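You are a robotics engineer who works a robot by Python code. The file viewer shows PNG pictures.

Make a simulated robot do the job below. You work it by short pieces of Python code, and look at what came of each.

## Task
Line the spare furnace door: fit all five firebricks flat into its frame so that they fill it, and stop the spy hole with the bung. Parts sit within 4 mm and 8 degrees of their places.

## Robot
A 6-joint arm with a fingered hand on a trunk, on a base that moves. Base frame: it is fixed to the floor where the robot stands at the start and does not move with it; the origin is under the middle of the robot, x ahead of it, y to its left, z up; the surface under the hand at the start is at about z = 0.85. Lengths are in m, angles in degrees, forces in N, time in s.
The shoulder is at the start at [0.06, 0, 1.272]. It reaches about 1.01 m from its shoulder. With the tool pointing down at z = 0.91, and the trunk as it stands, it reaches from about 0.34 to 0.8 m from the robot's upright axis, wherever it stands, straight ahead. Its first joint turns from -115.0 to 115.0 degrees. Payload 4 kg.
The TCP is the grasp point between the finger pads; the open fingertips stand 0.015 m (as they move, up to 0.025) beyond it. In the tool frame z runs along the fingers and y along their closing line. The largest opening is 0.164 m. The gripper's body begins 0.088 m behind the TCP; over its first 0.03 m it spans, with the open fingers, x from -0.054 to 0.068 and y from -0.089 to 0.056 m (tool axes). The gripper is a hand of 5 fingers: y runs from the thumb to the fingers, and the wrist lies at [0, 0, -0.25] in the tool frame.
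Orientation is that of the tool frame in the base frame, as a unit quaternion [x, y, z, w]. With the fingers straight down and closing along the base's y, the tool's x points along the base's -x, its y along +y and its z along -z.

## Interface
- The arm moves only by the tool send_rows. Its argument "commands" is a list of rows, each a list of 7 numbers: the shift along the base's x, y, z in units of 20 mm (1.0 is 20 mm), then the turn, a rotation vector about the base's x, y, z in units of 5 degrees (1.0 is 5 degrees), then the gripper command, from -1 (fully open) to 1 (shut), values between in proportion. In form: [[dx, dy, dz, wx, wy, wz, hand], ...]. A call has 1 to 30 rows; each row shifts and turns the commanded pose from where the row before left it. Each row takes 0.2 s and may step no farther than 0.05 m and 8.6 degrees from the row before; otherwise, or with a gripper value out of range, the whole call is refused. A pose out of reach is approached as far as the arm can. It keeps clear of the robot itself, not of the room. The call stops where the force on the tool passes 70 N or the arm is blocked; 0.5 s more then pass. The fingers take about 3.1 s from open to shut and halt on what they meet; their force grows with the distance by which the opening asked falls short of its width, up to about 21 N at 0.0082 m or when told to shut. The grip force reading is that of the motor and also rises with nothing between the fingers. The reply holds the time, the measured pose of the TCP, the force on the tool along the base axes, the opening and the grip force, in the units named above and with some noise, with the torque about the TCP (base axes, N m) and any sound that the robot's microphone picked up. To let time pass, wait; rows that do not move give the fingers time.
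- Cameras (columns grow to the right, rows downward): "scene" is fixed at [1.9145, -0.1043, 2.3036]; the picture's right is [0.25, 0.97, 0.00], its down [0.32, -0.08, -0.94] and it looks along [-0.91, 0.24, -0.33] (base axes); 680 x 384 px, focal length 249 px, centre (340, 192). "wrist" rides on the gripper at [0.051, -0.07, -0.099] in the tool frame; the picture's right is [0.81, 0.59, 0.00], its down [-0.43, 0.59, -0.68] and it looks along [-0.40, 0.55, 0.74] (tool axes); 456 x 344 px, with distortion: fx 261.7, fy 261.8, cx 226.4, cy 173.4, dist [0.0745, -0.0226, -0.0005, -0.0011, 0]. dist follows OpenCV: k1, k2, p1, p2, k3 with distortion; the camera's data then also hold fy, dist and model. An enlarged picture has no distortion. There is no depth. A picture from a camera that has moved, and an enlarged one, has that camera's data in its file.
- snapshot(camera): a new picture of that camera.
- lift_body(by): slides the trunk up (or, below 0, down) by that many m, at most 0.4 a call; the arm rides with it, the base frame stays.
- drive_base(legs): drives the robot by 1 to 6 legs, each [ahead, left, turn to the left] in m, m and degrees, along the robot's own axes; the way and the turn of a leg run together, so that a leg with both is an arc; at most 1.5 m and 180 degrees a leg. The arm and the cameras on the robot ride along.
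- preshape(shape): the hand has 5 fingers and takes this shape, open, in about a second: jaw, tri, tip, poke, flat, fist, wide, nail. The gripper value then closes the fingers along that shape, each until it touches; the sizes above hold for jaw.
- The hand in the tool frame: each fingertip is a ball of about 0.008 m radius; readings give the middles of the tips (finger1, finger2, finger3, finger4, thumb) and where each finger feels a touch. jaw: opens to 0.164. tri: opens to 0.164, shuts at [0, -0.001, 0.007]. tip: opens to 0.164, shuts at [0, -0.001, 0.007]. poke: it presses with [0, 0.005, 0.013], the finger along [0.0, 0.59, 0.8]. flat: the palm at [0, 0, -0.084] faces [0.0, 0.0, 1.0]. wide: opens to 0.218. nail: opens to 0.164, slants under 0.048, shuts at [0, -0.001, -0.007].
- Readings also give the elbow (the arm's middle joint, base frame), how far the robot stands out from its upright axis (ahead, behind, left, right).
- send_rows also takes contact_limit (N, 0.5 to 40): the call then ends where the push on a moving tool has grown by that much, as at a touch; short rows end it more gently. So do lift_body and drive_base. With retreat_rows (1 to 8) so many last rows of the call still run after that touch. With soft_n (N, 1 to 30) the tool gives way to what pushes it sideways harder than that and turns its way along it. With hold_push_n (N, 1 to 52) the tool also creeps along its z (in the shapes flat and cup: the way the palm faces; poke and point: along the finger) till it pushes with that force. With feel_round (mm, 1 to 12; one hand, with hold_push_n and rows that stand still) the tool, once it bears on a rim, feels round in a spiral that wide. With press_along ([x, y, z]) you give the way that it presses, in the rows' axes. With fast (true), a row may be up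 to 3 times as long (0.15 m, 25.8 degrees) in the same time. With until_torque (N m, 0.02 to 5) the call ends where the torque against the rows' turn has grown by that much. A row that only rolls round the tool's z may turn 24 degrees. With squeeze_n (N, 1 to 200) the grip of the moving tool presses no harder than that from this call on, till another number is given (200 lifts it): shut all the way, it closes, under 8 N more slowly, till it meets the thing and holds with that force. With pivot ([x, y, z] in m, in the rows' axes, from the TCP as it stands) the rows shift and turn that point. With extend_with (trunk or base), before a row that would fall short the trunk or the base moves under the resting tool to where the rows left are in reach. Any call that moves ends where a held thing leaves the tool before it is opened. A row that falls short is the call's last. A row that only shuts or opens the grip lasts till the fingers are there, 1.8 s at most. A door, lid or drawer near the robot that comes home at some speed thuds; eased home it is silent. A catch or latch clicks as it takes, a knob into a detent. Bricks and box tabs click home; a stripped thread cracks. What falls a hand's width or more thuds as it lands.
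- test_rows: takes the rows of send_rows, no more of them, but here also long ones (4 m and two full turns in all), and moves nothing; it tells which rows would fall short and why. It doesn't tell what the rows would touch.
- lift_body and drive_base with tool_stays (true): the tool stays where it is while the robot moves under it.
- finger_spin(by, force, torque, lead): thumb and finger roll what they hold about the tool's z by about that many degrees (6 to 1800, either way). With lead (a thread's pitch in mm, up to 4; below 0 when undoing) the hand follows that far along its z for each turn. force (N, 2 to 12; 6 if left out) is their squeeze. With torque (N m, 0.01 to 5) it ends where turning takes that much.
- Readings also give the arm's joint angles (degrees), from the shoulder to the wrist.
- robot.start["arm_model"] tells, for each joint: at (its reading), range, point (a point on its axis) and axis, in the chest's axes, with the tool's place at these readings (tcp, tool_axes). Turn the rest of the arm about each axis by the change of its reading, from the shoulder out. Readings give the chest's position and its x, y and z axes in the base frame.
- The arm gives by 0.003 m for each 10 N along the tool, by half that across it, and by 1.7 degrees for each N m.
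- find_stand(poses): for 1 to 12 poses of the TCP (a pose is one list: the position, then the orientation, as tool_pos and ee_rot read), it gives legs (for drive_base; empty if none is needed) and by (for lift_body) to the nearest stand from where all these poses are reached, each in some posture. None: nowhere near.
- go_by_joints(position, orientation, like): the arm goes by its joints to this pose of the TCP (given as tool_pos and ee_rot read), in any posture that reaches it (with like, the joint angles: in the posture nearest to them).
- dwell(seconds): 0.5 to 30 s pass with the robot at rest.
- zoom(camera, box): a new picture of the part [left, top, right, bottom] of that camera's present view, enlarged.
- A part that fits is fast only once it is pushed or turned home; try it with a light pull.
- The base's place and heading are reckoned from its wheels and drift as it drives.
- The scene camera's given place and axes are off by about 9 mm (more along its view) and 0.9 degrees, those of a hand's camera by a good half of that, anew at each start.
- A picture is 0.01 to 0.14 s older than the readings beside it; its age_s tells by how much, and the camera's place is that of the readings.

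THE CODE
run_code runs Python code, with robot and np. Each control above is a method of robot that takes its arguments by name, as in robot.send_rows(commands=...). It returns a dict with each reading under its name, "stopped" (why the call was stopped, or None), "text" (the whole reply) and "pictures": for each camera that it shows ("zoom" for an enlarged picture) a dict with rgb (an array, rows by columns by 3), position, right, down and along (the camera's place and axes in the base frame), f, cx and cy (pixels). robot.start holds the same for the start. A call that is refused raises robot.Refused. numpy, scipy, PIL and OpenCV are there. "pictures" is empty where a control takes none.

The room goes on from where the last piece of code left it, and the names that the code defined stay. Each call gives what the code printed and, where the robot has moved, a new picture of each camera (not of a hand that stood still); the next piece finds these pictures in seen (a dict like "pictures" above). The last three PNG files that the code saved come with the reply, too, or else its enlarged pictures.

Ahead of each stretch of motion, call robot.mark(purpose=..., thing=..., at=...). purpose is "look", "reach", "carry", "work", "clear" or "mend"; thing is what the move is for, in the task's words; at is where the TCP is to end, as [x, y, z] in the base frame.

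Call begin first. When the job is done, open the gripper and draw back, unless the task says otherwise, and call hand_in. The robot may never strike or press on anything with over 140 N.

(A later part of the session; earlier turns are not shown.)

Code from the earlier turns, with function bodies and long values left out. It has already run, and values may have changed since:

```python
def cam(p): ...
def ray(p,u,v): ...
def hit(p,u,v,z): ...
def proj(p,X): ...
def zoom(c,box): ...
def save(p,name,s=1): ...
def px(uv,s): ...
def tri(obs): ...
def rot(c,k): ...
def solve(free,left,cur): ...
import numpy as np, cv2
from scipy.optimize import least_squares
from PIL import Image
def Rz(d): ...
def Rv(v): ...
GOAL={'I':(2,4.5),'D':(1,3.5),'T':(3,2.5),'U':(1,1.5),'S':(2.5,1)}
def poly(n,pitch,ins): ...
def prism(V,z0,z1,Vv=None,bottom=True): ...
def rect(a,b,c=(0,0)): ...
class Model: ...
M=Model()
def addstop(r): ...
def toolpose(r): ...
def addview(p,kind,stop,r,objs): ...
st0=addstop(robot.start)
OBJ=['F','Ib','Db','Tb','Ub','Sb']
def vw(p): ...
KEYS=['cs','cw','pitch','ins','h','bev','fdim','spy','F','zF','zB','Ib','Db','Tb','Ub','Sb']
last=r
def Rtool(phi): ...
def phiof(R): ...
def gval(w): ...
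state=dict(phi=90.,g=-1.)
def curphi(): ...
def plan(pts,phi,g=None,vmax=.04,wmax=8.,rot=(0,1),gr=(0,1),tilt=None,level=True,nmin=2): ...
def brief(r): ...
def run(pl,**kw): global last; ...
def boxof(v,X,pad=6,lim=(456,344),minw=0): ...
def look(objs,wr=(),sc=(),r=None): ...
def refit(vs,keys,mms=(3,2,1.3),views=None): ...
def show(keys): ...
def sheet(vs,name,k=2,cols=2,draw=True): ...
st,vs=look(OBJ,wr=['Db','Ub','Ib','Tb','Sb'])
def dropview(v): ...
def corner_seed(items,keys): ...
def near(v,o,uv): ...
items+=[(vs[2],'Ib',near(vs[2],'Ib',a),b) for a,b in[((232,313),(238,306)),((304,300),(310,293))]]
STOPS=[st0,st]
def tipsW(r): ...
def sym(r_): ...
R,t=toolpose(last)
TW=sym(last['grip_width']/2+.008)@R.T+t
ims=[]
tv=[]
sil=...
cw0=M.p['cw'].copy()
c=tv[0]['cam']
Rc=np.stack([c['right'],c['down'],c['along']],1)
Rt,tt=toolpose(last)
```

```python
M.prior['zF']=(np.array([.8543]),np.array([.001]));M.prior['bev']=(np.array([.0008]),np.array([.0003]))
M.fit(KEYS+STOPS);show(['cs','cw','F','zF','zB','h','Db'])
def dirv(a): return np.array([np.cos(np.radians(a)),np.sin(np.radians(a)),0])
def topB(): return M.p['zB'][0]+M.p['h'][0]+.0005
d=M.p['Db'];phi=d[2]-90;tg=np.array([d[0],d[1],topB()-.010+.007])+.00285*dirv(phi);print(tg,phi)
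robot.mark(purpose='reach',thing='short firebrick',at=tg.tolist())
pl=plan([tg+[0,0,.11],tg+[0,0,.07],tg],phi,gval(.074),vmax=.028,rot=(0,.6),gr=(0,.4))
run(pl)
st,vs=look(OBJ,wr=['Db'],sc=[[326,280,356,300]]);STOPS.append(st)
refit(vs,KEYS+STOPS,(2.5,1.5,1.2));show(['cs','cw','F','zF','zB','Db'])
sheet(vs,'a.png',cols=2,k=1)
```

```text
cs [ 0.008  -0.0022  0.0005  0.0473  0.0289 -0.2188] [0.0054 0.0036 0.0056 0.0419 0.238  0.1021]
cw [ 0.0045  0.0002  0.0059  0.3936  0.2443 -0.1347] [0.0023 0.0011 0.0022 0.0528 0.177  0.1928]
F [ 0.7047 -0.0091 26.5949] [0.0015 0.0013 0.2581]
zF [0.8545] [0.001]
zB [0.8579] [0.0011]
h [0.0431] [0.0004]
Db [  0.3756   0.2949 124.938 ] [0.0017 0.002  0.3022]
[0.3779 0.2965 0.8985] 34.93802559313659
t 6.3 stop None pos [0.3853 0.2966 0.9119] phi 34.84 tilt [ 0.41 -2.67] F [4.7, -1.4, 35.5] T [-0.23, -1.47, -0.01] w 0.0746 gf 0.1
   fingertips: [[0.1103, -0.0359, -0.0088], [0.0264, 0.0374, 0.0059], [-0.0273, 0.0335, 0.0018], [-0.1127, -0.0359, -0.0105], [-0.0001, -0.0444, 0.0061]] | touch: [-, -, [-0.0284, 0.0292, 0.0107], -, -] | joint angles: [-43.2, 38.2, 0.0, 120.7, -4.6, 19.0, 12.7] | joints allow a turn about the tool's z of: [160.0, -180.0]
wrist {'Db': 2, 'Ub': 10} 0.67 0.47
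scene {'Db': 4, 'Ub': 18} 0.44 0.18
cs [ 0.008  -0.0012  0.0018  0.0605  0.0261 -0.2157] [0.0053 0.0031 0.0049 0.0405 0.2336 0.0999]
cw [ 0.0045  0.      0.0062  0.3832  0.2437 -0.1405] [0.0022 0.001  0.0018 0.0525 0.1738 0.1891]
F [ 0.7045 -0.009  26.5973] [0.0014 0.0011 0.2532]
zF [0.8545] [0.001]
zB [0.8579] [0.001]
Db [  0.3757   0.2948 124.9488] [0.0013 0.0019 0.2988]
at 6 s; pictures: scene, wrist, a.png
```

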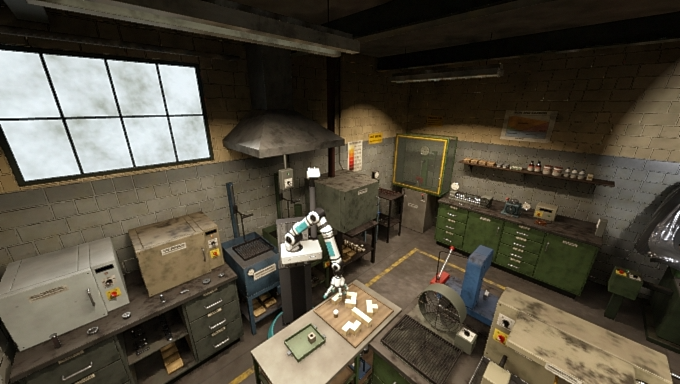

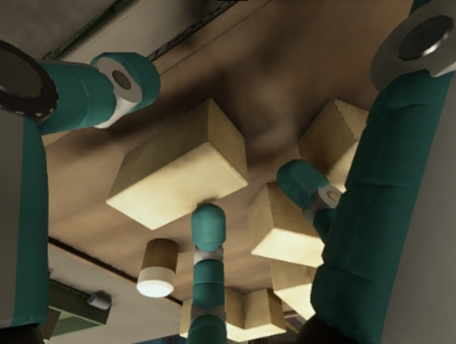

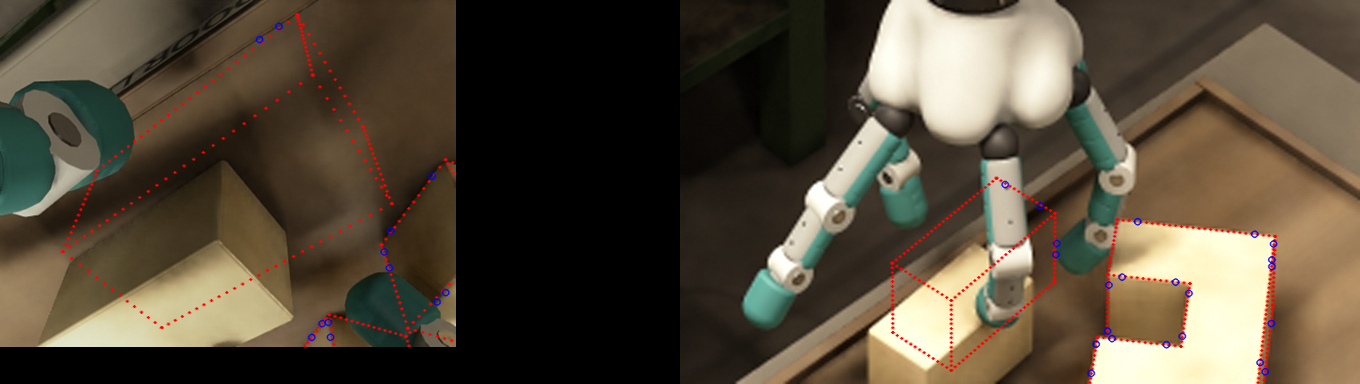

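```python
print(last['text'])
for v in vs: dropview(v)
M.fit(KEYS+STOPS[:-1])
a=zoom('scene',[322,282,356,304]);b=zoom('wrist',[80,70,290,250])
va=dict(rgb=a['rgb'],cam=cam(a),kind='scene',stop=st,tool=toolpose(last),objs=OBJ);vb=dict(rgb=b['rgb'],cam=cam(b),kind='wrist',stop=st,tool=toolpose(last),objs=OBJ)
M.draw(va,'a.png',2);M.draw(vb,'b.png',2)
print(np.array(pl[0]).round(2))
```

```text
clock: 6.3
tool_pos: [0.3853, 0.2966, 0.9119]
ee_rot: [0.463, 0.886, 0.014, 0.019]
ft_force: [4.7, -1.4, 35.5]
ft_torque: [-0.23, -1.47, -0.01]
grip_width: 0.0746
grasp_force: 0.1
shape: tri
fingertips: [[0.1103, -0.0359, -0.0088], [0.0264, 0.0374, 0.0059], [-0.0273, 0.0335, 0.0018], [-0.1127, -0.0359, -0.0105], [-0.0001, -0.0444, 0.0061]]
touch: [-, -, [-0.0284, 0.0292, 0.0107], -, -]
joint angles: [-43.2, 38.2, 0.0, 120.7, -4.6, 19.0, 12.7]
elbow: [0.2423, 0.1708, 1.5268]
joints allow a turn about the tool's z of: [160.0, -180.0]
trunk travel left (down, up): [-0.8, 0.19]
robot x, y, heading: [-0.0015, 0.0046, 0.1]
stands out: [0.466, 0.308, 0.382, 0.308]
chest position: [-0.0007, 0.0008, 1.2724]
chest axes: [[1.0, -0.0002, 0.0004], [0.0002, 1.0, -0.0008], [-0.0004, 0.0008, 1.0]]
[[-0.05  0.3  -0.2   0.    0.   -0.44  0.01]
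 [-0.14  0.8  -0.69  0.01  0.01 -0.61  0.05]
 [-0.13  0.72 -1.03  0.01  0.01 -0.61  0.09]
 [-0.07  0.41 -1.2   0.01  0.01 -0.61  0.1 ]
 [-0.03  0.17 -1.26  0.01  0.01 -0.31  0.1 ]
 [-0.01  0.05 -1.27  0.01  0.01  0.    0.1 ]
 [-0.    0.01 -1.06  0.01  0.01  0.    0.1 ]
 [-0.    0.   -0.36  0.    0.    0.    0.1 ]]
at 6 s; pictures: a.png, b.png
```

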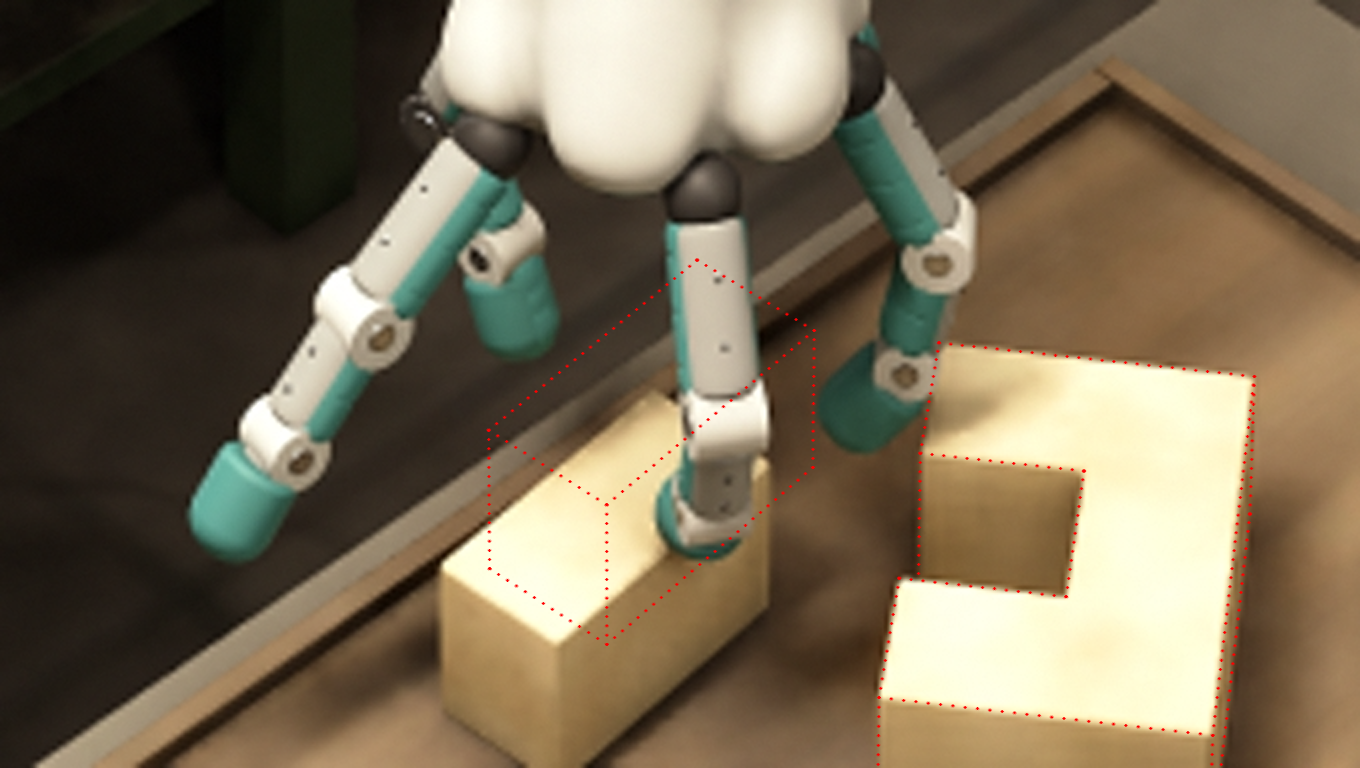

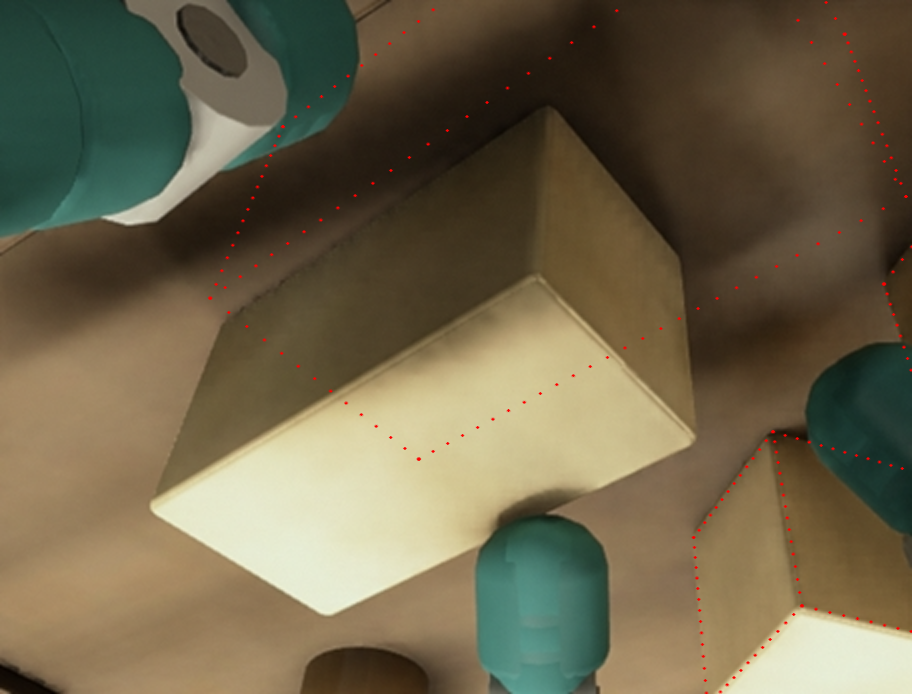

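```python
X=np.array([M.hit(va,*px(q,2),topB()) for q in[(442,566),(558,642),(771,463),(652,391)]]);print(X,X.mean(0))
M.add('Db2',[*X.mean(0)[:2],125],[.02,.02,8]);OBJ=['F','Ib','Db2','Tb','Ub','Sb']
M.prior[st]=(np.zeros(6),np.array([.0005]*3+[.1]*3))
vs=[addview(a,'scene',st,last,OBJ),addview(b,'wrist',st,last,OBJ),addview(zoom('wrist',[170,170,340,344]),'wrist',st,last,OBJ),addview(zoom('scene',[270,280,390,370]),'scene',st,last,OBJ)]
refit(vs[:2],['Db2'],(3,2),vs[:2]);KEYS.append('Db2')
chk=vs.pop();dropview(chk)
refit(vs,KEYS+STOPS,(2,1.3));show(['cs','cw','F','zF','zB','Db','Db2',st])
sheet(vs+[chk],'a.png',k=1)
R,t=toolpose(last);print('touch',t+R@np.array([-0.0284,0.0292,0.0107]),'tip',tipsW(last)[2],topB())
```

```text
[[0.4241 0.2308 0.9015]
 [0.4546 0.2519 0.9015]
 [0.4107 0.3157 0.9015]
 [0.3799 0.2937 0.9015]] [0.4173 0.2731 0.9015]
scene {'Db2': 16, 'Ub': 22} 0.49 0.23
wrist {'Db2': 16, 'Ub': 10} 0.46 0.25
scene {'Db2': 16, 'Ub': 22} 0.36 0.2
wrist {'Db2': 16, 'Ub': 12} 0.35 0.23
wrist {'Db2': 4, 'Ub': 16, 'Sb': 28, 'Ib': 8} 0.46 0.23
cs [ 0.0085 -0.0028 -0.0006  0.0543 -0.0245 -0.2454] [0.0052 0.0029 0.0043 0.0401 0.2289 0.0971]
cw [ 0.0039 -0.0003  0.0051  0.3909  0.2887 -0.1923] [0.0021 0.001  0.0017 0.0476 0.1703 0.1842]
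F [ 0.7047 -0.0098 26.6661] [0.0013 0.001  0.2479]
zF [0.8545] [0.001]
zB [0.8579] [0.001]
Db [  0.375    0.294  125.0063] [0.0013 0.0018 0.2941]
Db2 [  0.4164   0.2722 124.9598] [0.0012 0.0017 0.312 ]
stop2 [-0.0003  0.0004  0.      0.0047  0.0004  0.0297] [0.0004 0.0004 0.0004 0.0717 0.0547 0.0547]
touch [0.4259 0.29   0.903 ] tip [0.4284 0.2933 0.9121] 0.9014936558488327
at 6 s; pictures: a.png
```

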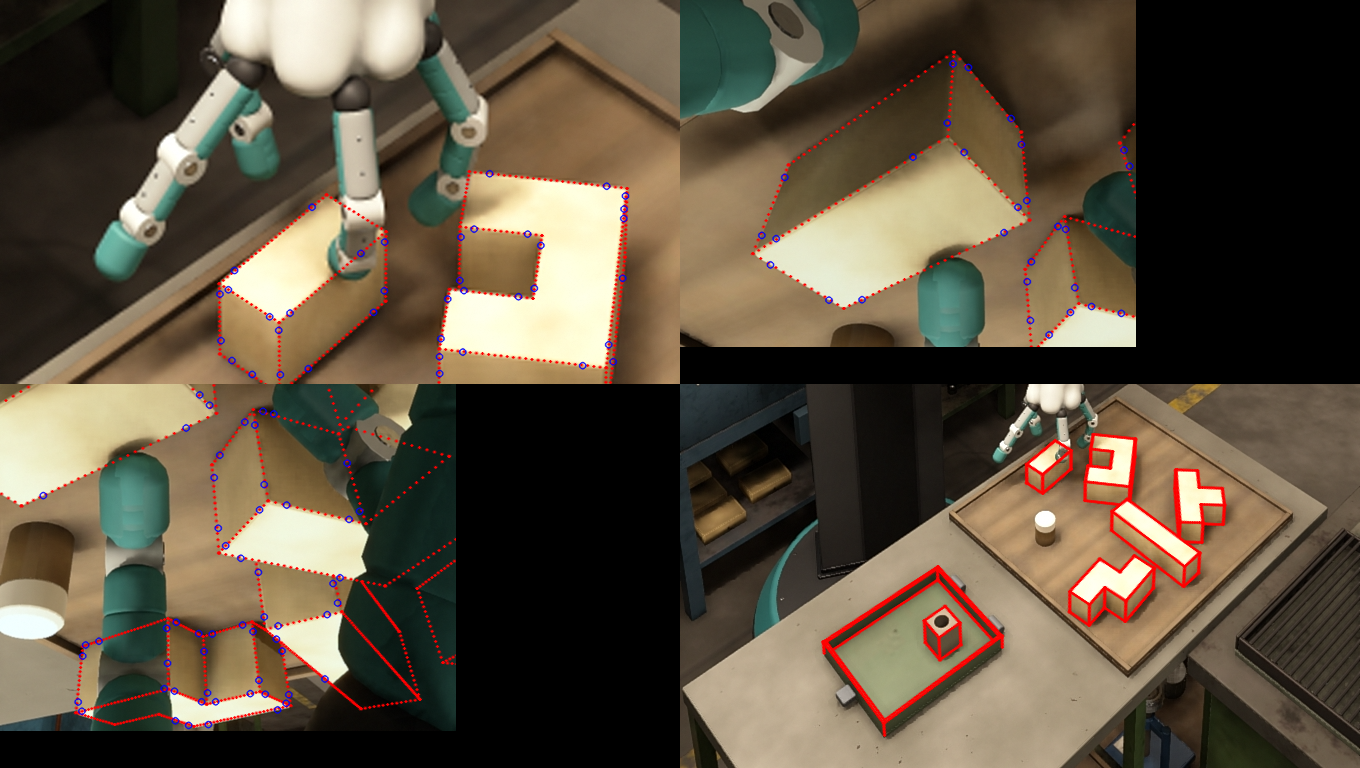

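```python
def topB(): return M.p['zB'][0]+M.p['h'][0]+.001
d=M.p['Db2'];phi=d[2]-90;tg=np.array([d[0],d[1],topB()-.010+.007])+.00285*dirv(phi);print(tg,phi)
robot.mark(purpose='mend',thing='short firebrick',at=(tg+[0,0,.04]).tolist())
p0=toolpose(last)[1]
pl=plan([p0+[0,0,.035],p0+[0,0,.05],tg+[0,0,.048]],curphi(),gval(.074),vmax=.018,level=False)
run(pl)
st,vs=look(OBJ,wr=['Db2'],sc=[[326,282,358,304]]);STOPS.append(st)
refit(vs,KEYS+STOPS,(2,1.3));show(['cs','cw','F','zF','zB','Db2'])
sheet(vs,'a.png',cols=2,k=1)
```

```text
[0.4187 0.2738 0.899 ] 34.95978895534283
t 8.0 stop None pos [0.4108 0.2729 0.9353] phi 34.97 tilt [0.11 0.2 ] F [0.9, 0.3, 0.0] T [0.02, 0.01, 0.0] w 0.0729 gf 0.0
   fingertips: [[0.1117, -0.0356, -0.0102], [0.0264, 0.0374, 0.0059], [-0.0253, 0.0368, 0.0066], [-0.1127, -0.0359, -0.0105], [-0.0001, -0.0444, 0.0061]] | joint angles: [-37.5, 35.6, 0.0, 119.5, 0.3, 24.8, 2.3] | joints allow a turn about the tool's z of: [170.0, -170.0]
wrist {'Db2': 16, 'Ub': 8} 0.4 0.3
scene {'Db2': 18, 'Ub': 24} 0.43 0.21
cs [ 0.0054 -0.0025  0.0009  0.0516  0.1248 -0.1917] [0.0048 0.0025 0.0038 0.0391 0.2093 0.0894]
cw [ 0.0054 -0.0001  0.0056  0.388   0.1841 -0.0745] [0.0018 0.0009 0.0014 0.047  0.1556 0.1688]
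F [ 0.7038 -0.0092 26.5047] [0.0011 0.0008 0.2263]
zF [0.8546] [0.001]
zB [0.858] [0.001]
Db2 [  0.4162   0.2732 124.7691] [0.001  0.0014 0.27  ]
at 8 s; pictures: scene, wrist, a.png
```

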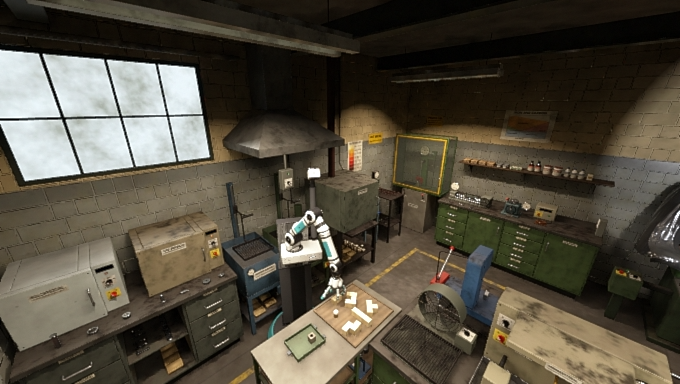

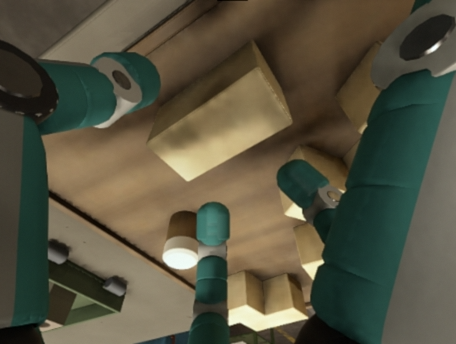

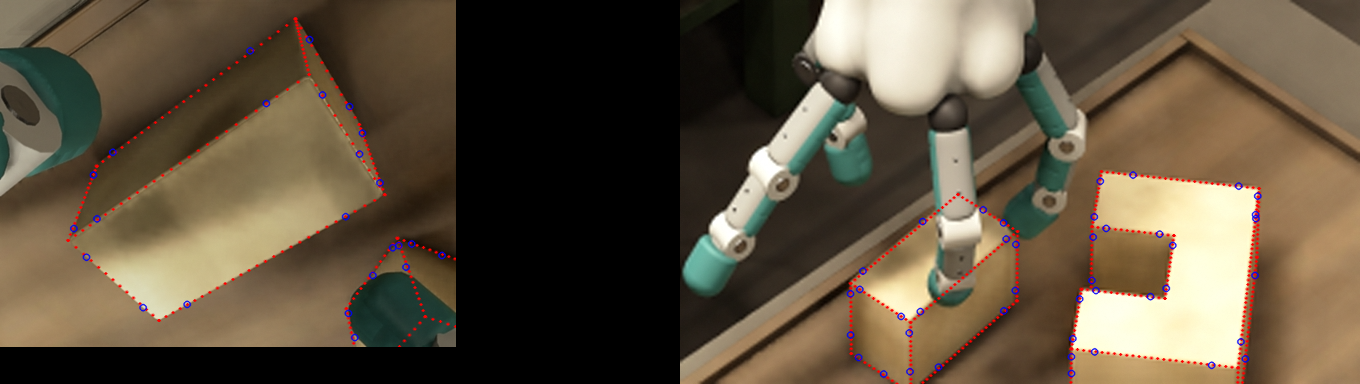

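```python
d=M.p['Db2'];phi=d[2]-90;tg=np.array([d[0],d[1],topB()-.010+.007])+.00285*dirv(phi);print(tg,phi)
robot.mark(purpose='reach',thing='short firebrick',at=tg.tolist())
run(plan([tg+[0,0,.03],tg+[0,0,.022],tg],phi,gval(.068),vmax=.012,gr=(0,.5)),contact_limit=6)
def still(g,n=1): return [[0,0,0,0,0,0,g]]*n,state['phi'],g
if not last['stopped'] and abs(last['ft_force'][2])<3:
    run(still(1.))
    M.add('Dh',[0,-.00285,-(toolpose(last)[1][2]-M.p['zB'][0]),0,0,0],[.01,.01,.01,5,3,3])
    z=zoom('wrist',[90,0,340,220]);save(z,'a.png',2)
```

```text
[0.4185 0.2748 0.8991] 34.769126182733416
t 9.9 stop None pos [0.4196 0.2747 0.8979] phi 34.97 tilt [0.11 0.2 ] F [-0.3, -1.3, 0.0] T [-0.03, 0.0, 0.02] w 0.0683 gf 0.1
   fingertips: [[0.1127, -0.0366, -0.0108], [0.025, 0.0339, 0.0054], [-0.025, 0.034, 0.0064], [-0.1129, -0.0363, -0.0112], [0.0006, -0.0423, 0.0067]] | joint angles: [-37.2, 41.6, 0.0, 116.5, 0.3, 21.8, 2.0] | joints allow a turn about the tool's z of: [170.0, -170.0]
t 11.6 stop None pos [0.4197 0.275  0.8983] phi 34.97 tilt [0.05 0.1 ] F [0.1, -0.3, -0.6] T [0.02, 0.02, -0.04] w 0.0412 gf 14.1
   mean force: [0.13, -0.14, 0.12] | fingertips: [[0.1127, -0.0366, -0.0108], [0.0147, 0.0222, 0.0074], [-0.0171, 0.0242, 0.0068], [-0.1129, -0.0363, -0.0112], [-0.0005, -0.032, 0.007]] | touch: [-, [0.0157, 0.0158, 0.0084], -, -, [-0.0001, -0.0239, 0.0066]] | joint angles: [-37.2, 41.6, 0.0, 116.5, 0.3, 21.8, 2.0] | joints allow a turn about the tool's z of: [170.0, -170.0]
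at 12 s; pictures: scene, wrist, a.png
```

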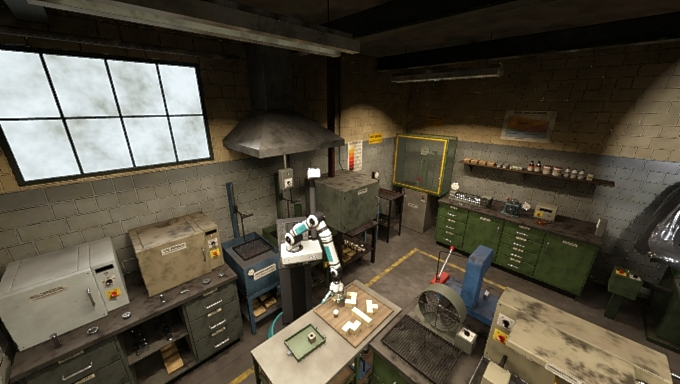

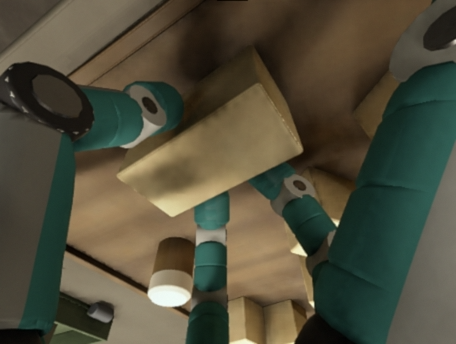

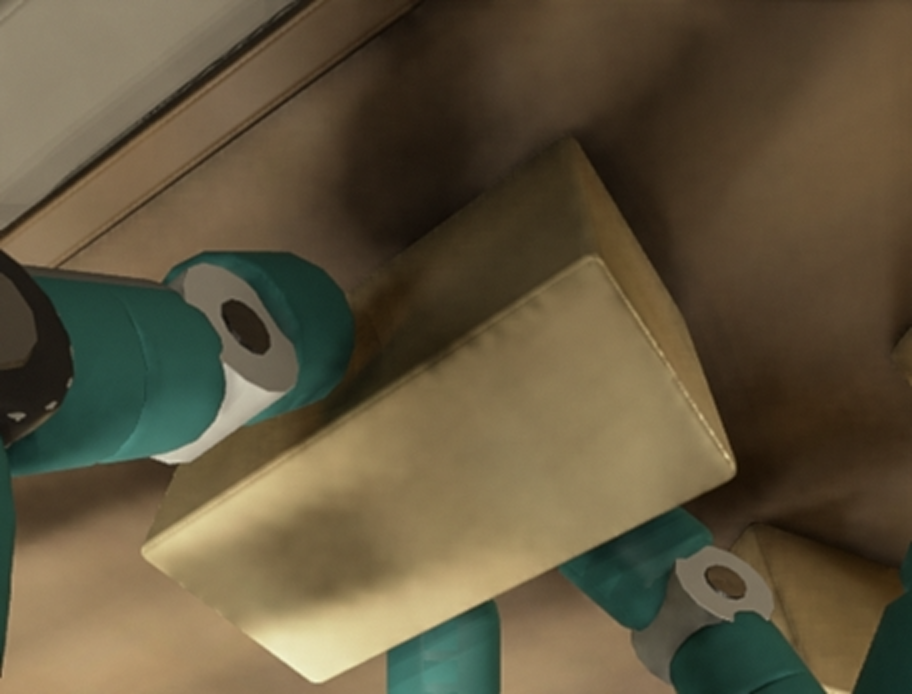

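```python
s=robot.snapshot(camera='wrist');print(s.keys(),s['text'])
st,vs=look(['F','Ib','Dh','Tb','Ub','Sb'],wr=['Dh'],sc=[[326,284,358,304]])
refit(vs,['Dh'],(3,2,1.3),vs);show(['Dh']);sheet(vs,'a.png',k=1)
for v in vs: dropview(v)
```

```text
dict_keys(['stopped', 'text', 'taken', 'pictures']) taken
wrist {'Dh': 16, 'Ub': 4} 0.38 0.21
scene {'Dh': 14, 'Ub': 24} 0.33 0.14
Dh [-0.0005 -0.0049 -0.0399 -0.4479  0.1299  0.1075] [0.0002 0.0002 0.0001 0.1909 0.3524 0.2089]
at 12 s; pictures: a.png
```

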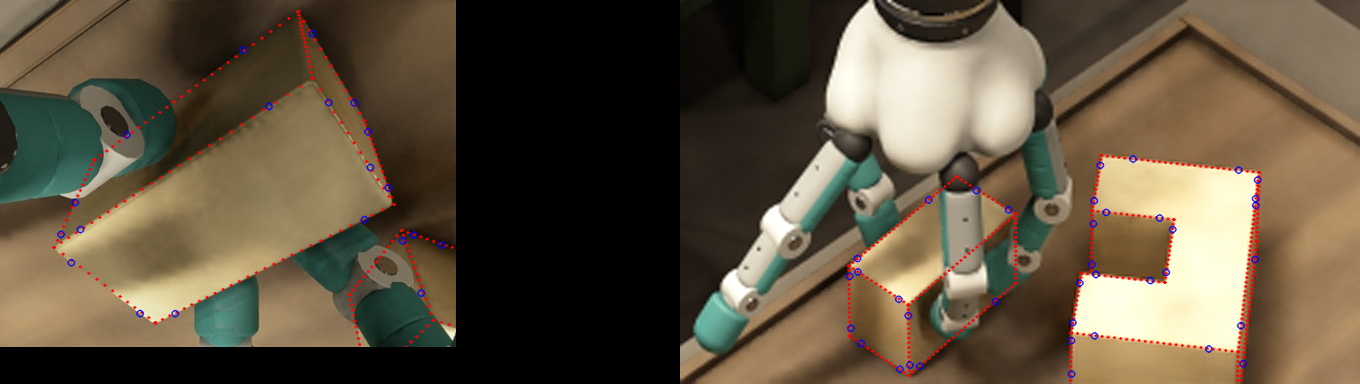

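```python
run(still(1.,2))
```

```text
t 12.5 stop None pos [0.4196 0.2747 0.8978] phi 34.97 tilt [-0.05  0.15] F [-0.4, 0.5, 0.2] T [0.0, -0.02, -0.02] w 0.0413 gf 20.9
   mean force: [0.02, 0.28, 0.05] | fingertips: [[0.0982, -0.0327, -0.0001], [0.0128, 0.0213, 0.0056], [-0.014, 0.0201, 0.0047], [-0.099, -0.0321, 0.001], [0.0, -0.0273, 0.0061]] | touch: [-, [0.0131, 0.0152, 0.0064], [-0.0141, 0.0146, 0.0051], -, [-0.0002, -0.0234, 0.0066]] | joint angles: [-37.2, 41.6, 0.0, 116.5, 0.3, 21.8, 2.1] | joints allow a turn about the tool's z of: [170.0, -170.0]
at 13 s; pictures: scene, wrist
```

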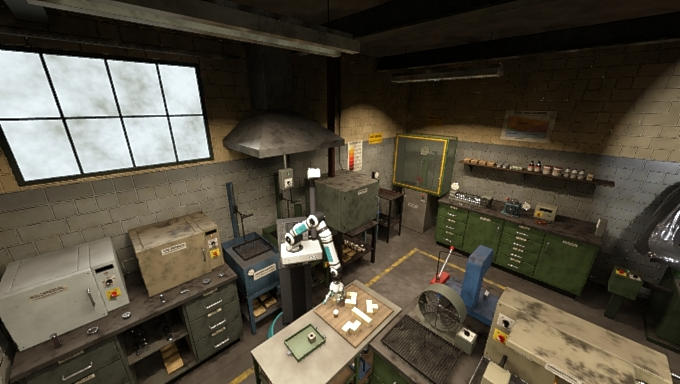

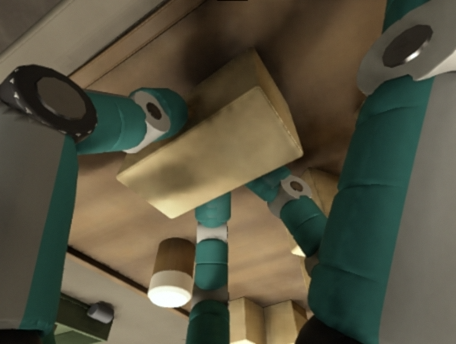

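```python
def goalpose(n,off=(0,0)):
    R,t=M.pose('F');return t+R@np.array([(GOAL[n][0]-2)*.04+off[0],(GOAL[n][1]-2.5)*.04+off[1],0])
def target(n,phin,off=(0,0),h=None,dyaw=0):
    """tool place, heading and tilt that put the held brick level on its cells"""
    q=M.p[h or n+'h'];phi=M.p['F'][2]+90-q[3]+dyaw;phi+=90*np.round((phin-phi)/90)
    Ru=Rz(phi-90);tilt=-Ru@np.array([q[4],q[5],0]);return goalpose(n,off)-Rv(tilt)@Ru@q[:3],phi,tilt
tg,phi,tilt=target('D',-63.5);print(tg,phi,tilt)
robot.mark(purpose='carry',thing='short firebrick',at=tg.tolist())
p0=toolpose(last)[1]
pl=plan([p0+[0,0,.10],p0+[0,0,.13],tg+[0,0,.14],tg+[0,0,.058]],phi,1.,vmax=.036,rot=(.12,.92))
print(len(pl[0]),robot.test_rows(commands=pl[0])['text'])
run(pl)
OBJ=['F','Ib','Dh','Tb','Ub','Sb'];KEYS.append('Dh')
st,vs=look(OBJ,wr=['Dh','F'],sc=[['Dh','F']]);STOPS.append(st)
refit(vs,['Dh'],(2,),vs)
refit(vs,KEYS+STOPS,(3,2,1.3));show(['cs','cw','F','zF','zB','Dh'])
sheet(vs,'a.png',cols=2,k=1)
```

```text
[0.652  0.0041 0.8945] -63.04743353822474 [0.0671 0.1547 0.    ]
18 every row is in reach
fingertips at the last pose, as now bent (base frame): [[0.725, 0.076, 0.951], [0.673, -0.009, 0.946], [0.648, -0.021, 0.947], [0.55, -0.012, 0.951], [0.639, 0.029, 0.946]]
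t 16.5 stop None pos [0.6508 0.0022 0.9534] phi -63.18 tilt [-0.5   0.12] F [0.1, -0.6, -1.9] T [-0.04, 0.01, 0.01] w 0.0408 gf 21.2
   fingertips: [[0.0944, -0.0297, 0.0044], [0.014, 0.0198, 0.0058], [-0.014, 0.0201, 0.0047], [-0.0891, -0.0293, 0.005], [-0.0007, -0.0296, 0.0055]] | touch: [-, [0.0144, 0.0136, 0.0052], [-0.0144, 0.0139, 0.0052], -, [-0.0001, -0.0234, 0.0058]] | joint angles: [-0.4, 48.1, 0.0, 89.7, -0.6, 42.2, 64.1] | joints allow a turn about the tool's z of: [100.0, -230.0]
wrist {'Dh': 8, 'F': 4} 1.0 0.26
wrist {'Dh': 14, 'F': 10} 1.07 0.72
scene {'Dh': 10, 'F': 38, 'Sb': 8} 0.52 0.41
wrist {'Dh': 16, 'F': 18} 0.48 0.13
wrist {'Dh': 16, 'F': 24} 0.42 0.15
scene {'Dh': 16, 'F': 40, 'Sb': 8} 0.38 0.25
cs [-0.0024 -0.0009  0.0045  0.0507  0.5239 -0.0266] [0.0024 0.0019 0.0023 0.0361 0.0787 0.0501]
cw [ 0.0095  0.0004  0.0069  0.3692 -0.1382  0.2349] [0.0004 0.0007 0.0008 0.0424 0.0668 0.0691]
F [ 0.7017 -0.0078 26.0433] [0.0003 0.0003 0.085 ]
zF [0.8546] [0.001]
zB [0.8579] [0.001]
Dh [-0.0046 -0.0054 -0.0388 -0.1317  0.8236  0.3199] [0.0003 0.0003 0.001  0.1716 0.203  0.1881]
at 17 s; pictures: scene, wrist, a.png
```

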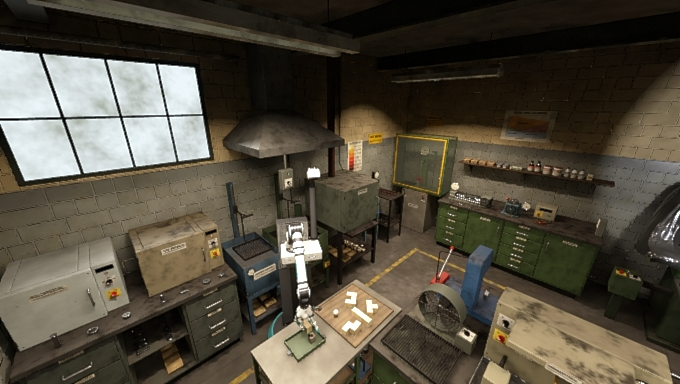

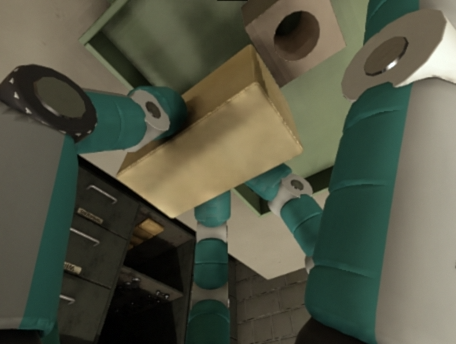

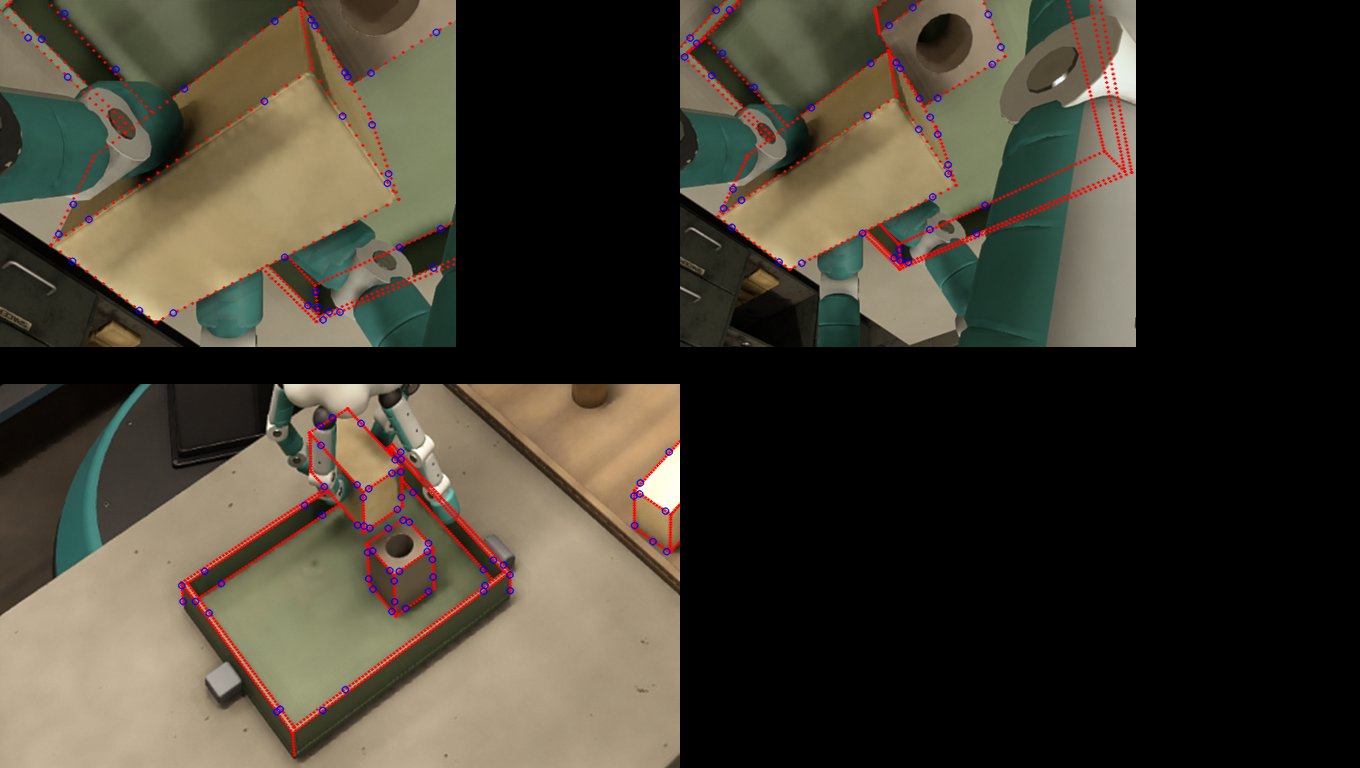

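```python
for b in([60,0,200,110],[225,0,365,110],[220,130,350,230]): vs.append(addview(zoom('wrist',b),'wrist',st,last,OBJ))
vs.append(addview(zoom('scene',[288,316,328,350]),'scene',st,last,OBJ))
def rel(h,n,v):
    R,t=M.pose(h,v);RF,tF=M.pose('F');d=RF.T@(t-goalpose(n));Rr=RF.T@R
    yaw=np.degrees(np.arctan2(Rr[1,0],Rr[0,0]));yaw-=90*np.round(yaw/90);return np.r_[d*1000,yaw,np.degrees(Rr[0,2]),np.degrees(Rr[1,2])].round(2)
for sg in([.0003]*3+[.05]*3,[.001]*3+[.2]*3,[.002]*3+[.4]*3):
    for s_ in STOPS: M.prior[s_]=(np.zeros(6),np.array(sg))
    refit(vs,KEYS+STOPS,(1.5,1.2));show(['cs','cw','F','zF','zB','Dh']+STOPS);print('REL',rel('Dh','D',vs[0]))
sheet([vs[0],vs[3],vs[4],vs[5]],'a.png',cols=2,k=2);M.draw(vs[6],'b.png')
```

```text
wrist {'Dh': 18, 'F': 14} 0.23 0.11
wrist {'Dh': 16, 'F': 26} 0.31 0.15
scene {'Dh': 16, 'F': 40, 'Sb': 8} 0.4 0.27
wrist {'Dh': 2, 'F': 12} 0.32 0.14
wrist {'Dh': 4, 'F': 8} 0.2 0.14
wrist {'Dh': 6, 'F': 12} 0.24 0.12
scene {'Dh': 18, 'F': 36} 0.27 0.16
cs [-0.003  -0.0007  0.005   0.05    0.534  -0.0401] [0.0023 0.0018 0.0021 0.0351 0.0755 0.0469]
cw [ 0.0094  0.0003  0.007   0.338  -0.1285  0.232 ] [0.0004 0.0007 0.0008 0.0372 0.064  0.0653]
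F [ 0.7017 -0.0077 26.0355] [0.0003 0.0003 0.0815]
zF [0.8547] [0.001]
zB [0.858] [0.001]
Dh [-0.0046 -0.0054 -0.0389 -0.0126  1.006   0.4312] [0.0003 0.0003 0.001  0.1523 0.1781 0.1573]
stop0 [-0.      0.0001 -0.0001 -0.0278  0.0358 -0.003 ] [0.0003 0.0003 0.0002 0.0349 0.0422 0.0338]
stop1 [ 0.0003 -0.0002  0.     -0.0106  0.0095 -0.048 ] [0.0002 0.0002 0.0002 0.0384 0.0364 0.0329]
stop2 [-0.0004  0.0002  0.0002  0.0124 -0.0065  0.0323] [0.0002 0.0002 0.0002 0.0442 0.0367 0.0376]
stop3 [ 0.0001  0.0001 -0.     -0.0052  0.0022 -0.0002] [0.0002 0.0002 0.0002 0.0491 0.0494 0.0488]
stop5 [ 0.0001 -0.0001 -0.0001 -0.0453  0.0219  0.0149] [0.0003 0.0003 0.0002 0.0417 0.0458 0.039 ]
REL [ 2.94 -3.67 59.66  0.79 -0.08  1.43]
wrist {'Dh': 18, 'F': 14} 0.23 0.09
wrist {'Dh': 16, 'F': 26} 0.3 0.16
scene {'Dh': 16, 'F': 40, 'Sb': 8} 0.42 0.26
wrist {'Dh': 2, 'F': 10} 0.32 0.17
wrist {'Dh': 4, 'F': 8} 0.16 0.11
wrist {'Dh': 6, 'F': 12} 0.24 0.16
scene {'Dh': 16, 'F': 36} 0.23 0.15
cs [-0.0019 -0.0002  0.0062  0.0457  0.4883 -0.04  ] [0.0044 0.0028 0.005  0.0362 0.1616 0.0734]
cw [ 0.0089  0.0001  0.0069  0.3387 -0.1003  0.1767] [0.0009 0.0009 0.0012 0.1    0.1498 0.1553]
F [ 0.7016 -0.0079 26.0746] [0.0008 0.0008 0.175 ]
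zF [0.8545] [0.001]
zB [0.8579] [0.001]
Dh [-0.0043 -0.0058 -0.0388  0.0421  0.989   0.4875] [0.0008 0.0008 0.0011 0.2304 0.199  0.1882]
stop0 [-0.0001  0.0004 -0.0001 -0.0425  0.1012 -0.0373] [0.0009 0.0009 0.0006 0.1021 0.1116 0.0988]
stop1 [ 0.0004 -0.0003 -0.0001  0.0099  0.0355 -0.0654] [0.0006 0.0006 0.0005 0.105  0.1038 0.098 ]
stop2 [-0.001   0.      0.0006  0.0676  0.0613  0.0256] [0.0006 0.0006 0.0006 0.1172 0.1041 0.1011]
stop3 [ 0.0003  0.0001 -0.0003 -0.0803  0.0453  0.0081] [0.0006 0.0006 0.0006 0.1715 0.1795 0.1554]
stop5 [ 0.0006 -0.0003 -0.0004 -0.1636  0.1127  0.0078] [0.001  0.001  0.0005 0.1096 0.1237 0.1035]
REL [ 3.04 -3.65 59.63  0.8  -0.    1.48]
wrist {'Dh': 18, 'F': 14} 0.23 0.11
wrist {'Dh': 16, 'F': 26} 0.3 0.17
scene {'Dh': 16, 'F': 40, 'Sb': 8} 0.42 0.27
wrist {'Dh': 2, 'F': 14} 0.45 0.21
wrist {'Dh': 4, 'F': 8} 0.17 0.11
wrist {'Dh': 6, 'F': 12} 0.24 0.16
scene {'Dh': 18, 'F': 36} 0.25 0.16
cs [ 0.0003 -0.      0.007   0.0432  0.3798 -0.0714] [0.0057 0.0038 0.0073 0.0363 0.217  0.0915]
cw [ 0.0079 -0.0001  0.0067  0.3176 -0.0249  0.0649] [0.0015 0.0013 0.0017 0.1773 0.222  0.2295]
F [ 0.7017 -0.0081 26.1875] [0.0014 0.0014 0.2348]
zF [0.8545] [0.001]
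zB [0.8579] [0.001]
Dh [-0.0038 -0.0065 -0.0387  0.2265  1.0183  0.5726] [0.0013 0.0013 0.0014 0.2956 0.2472 0.2405]
stop0 [-0.0004  0.0006 -0.0002 -0.0535  0.1341 -0.0627] [0.0015 0.0015 0.0011 0.1788 0.1854 0.1777]
stop1 [ 0.0003 -0.0003 -0.0002  0.0267  0.063  -0.0861] [0.001  0.0011 0.0009 0.1799 0.1804 0.1767]
stop2 [-0.0013 -0.0001  0.0007  0.1008  0.1098  0.006 ] [0.0011 0.0011 0.001  0.1897 0.1805 0.1784]
stop3 [ 0.0003  0.0001 -0.0004 -0.1713  0.1193  0.0045] [0.001  0.001  0.001  0.2723 0.2967 0.2372]
stop5 [ 0.0016 -0.0011 -0.0005 -0.1821  0.1682 -0.0137] [0.0018 0.0018 0.0009 0.1844 0.1955 0.1808]
REL [ 3.14 -3.69 59.66  0.86 -0.03  1.5 ]
at 17 s; pictures: a.png, b.png
```

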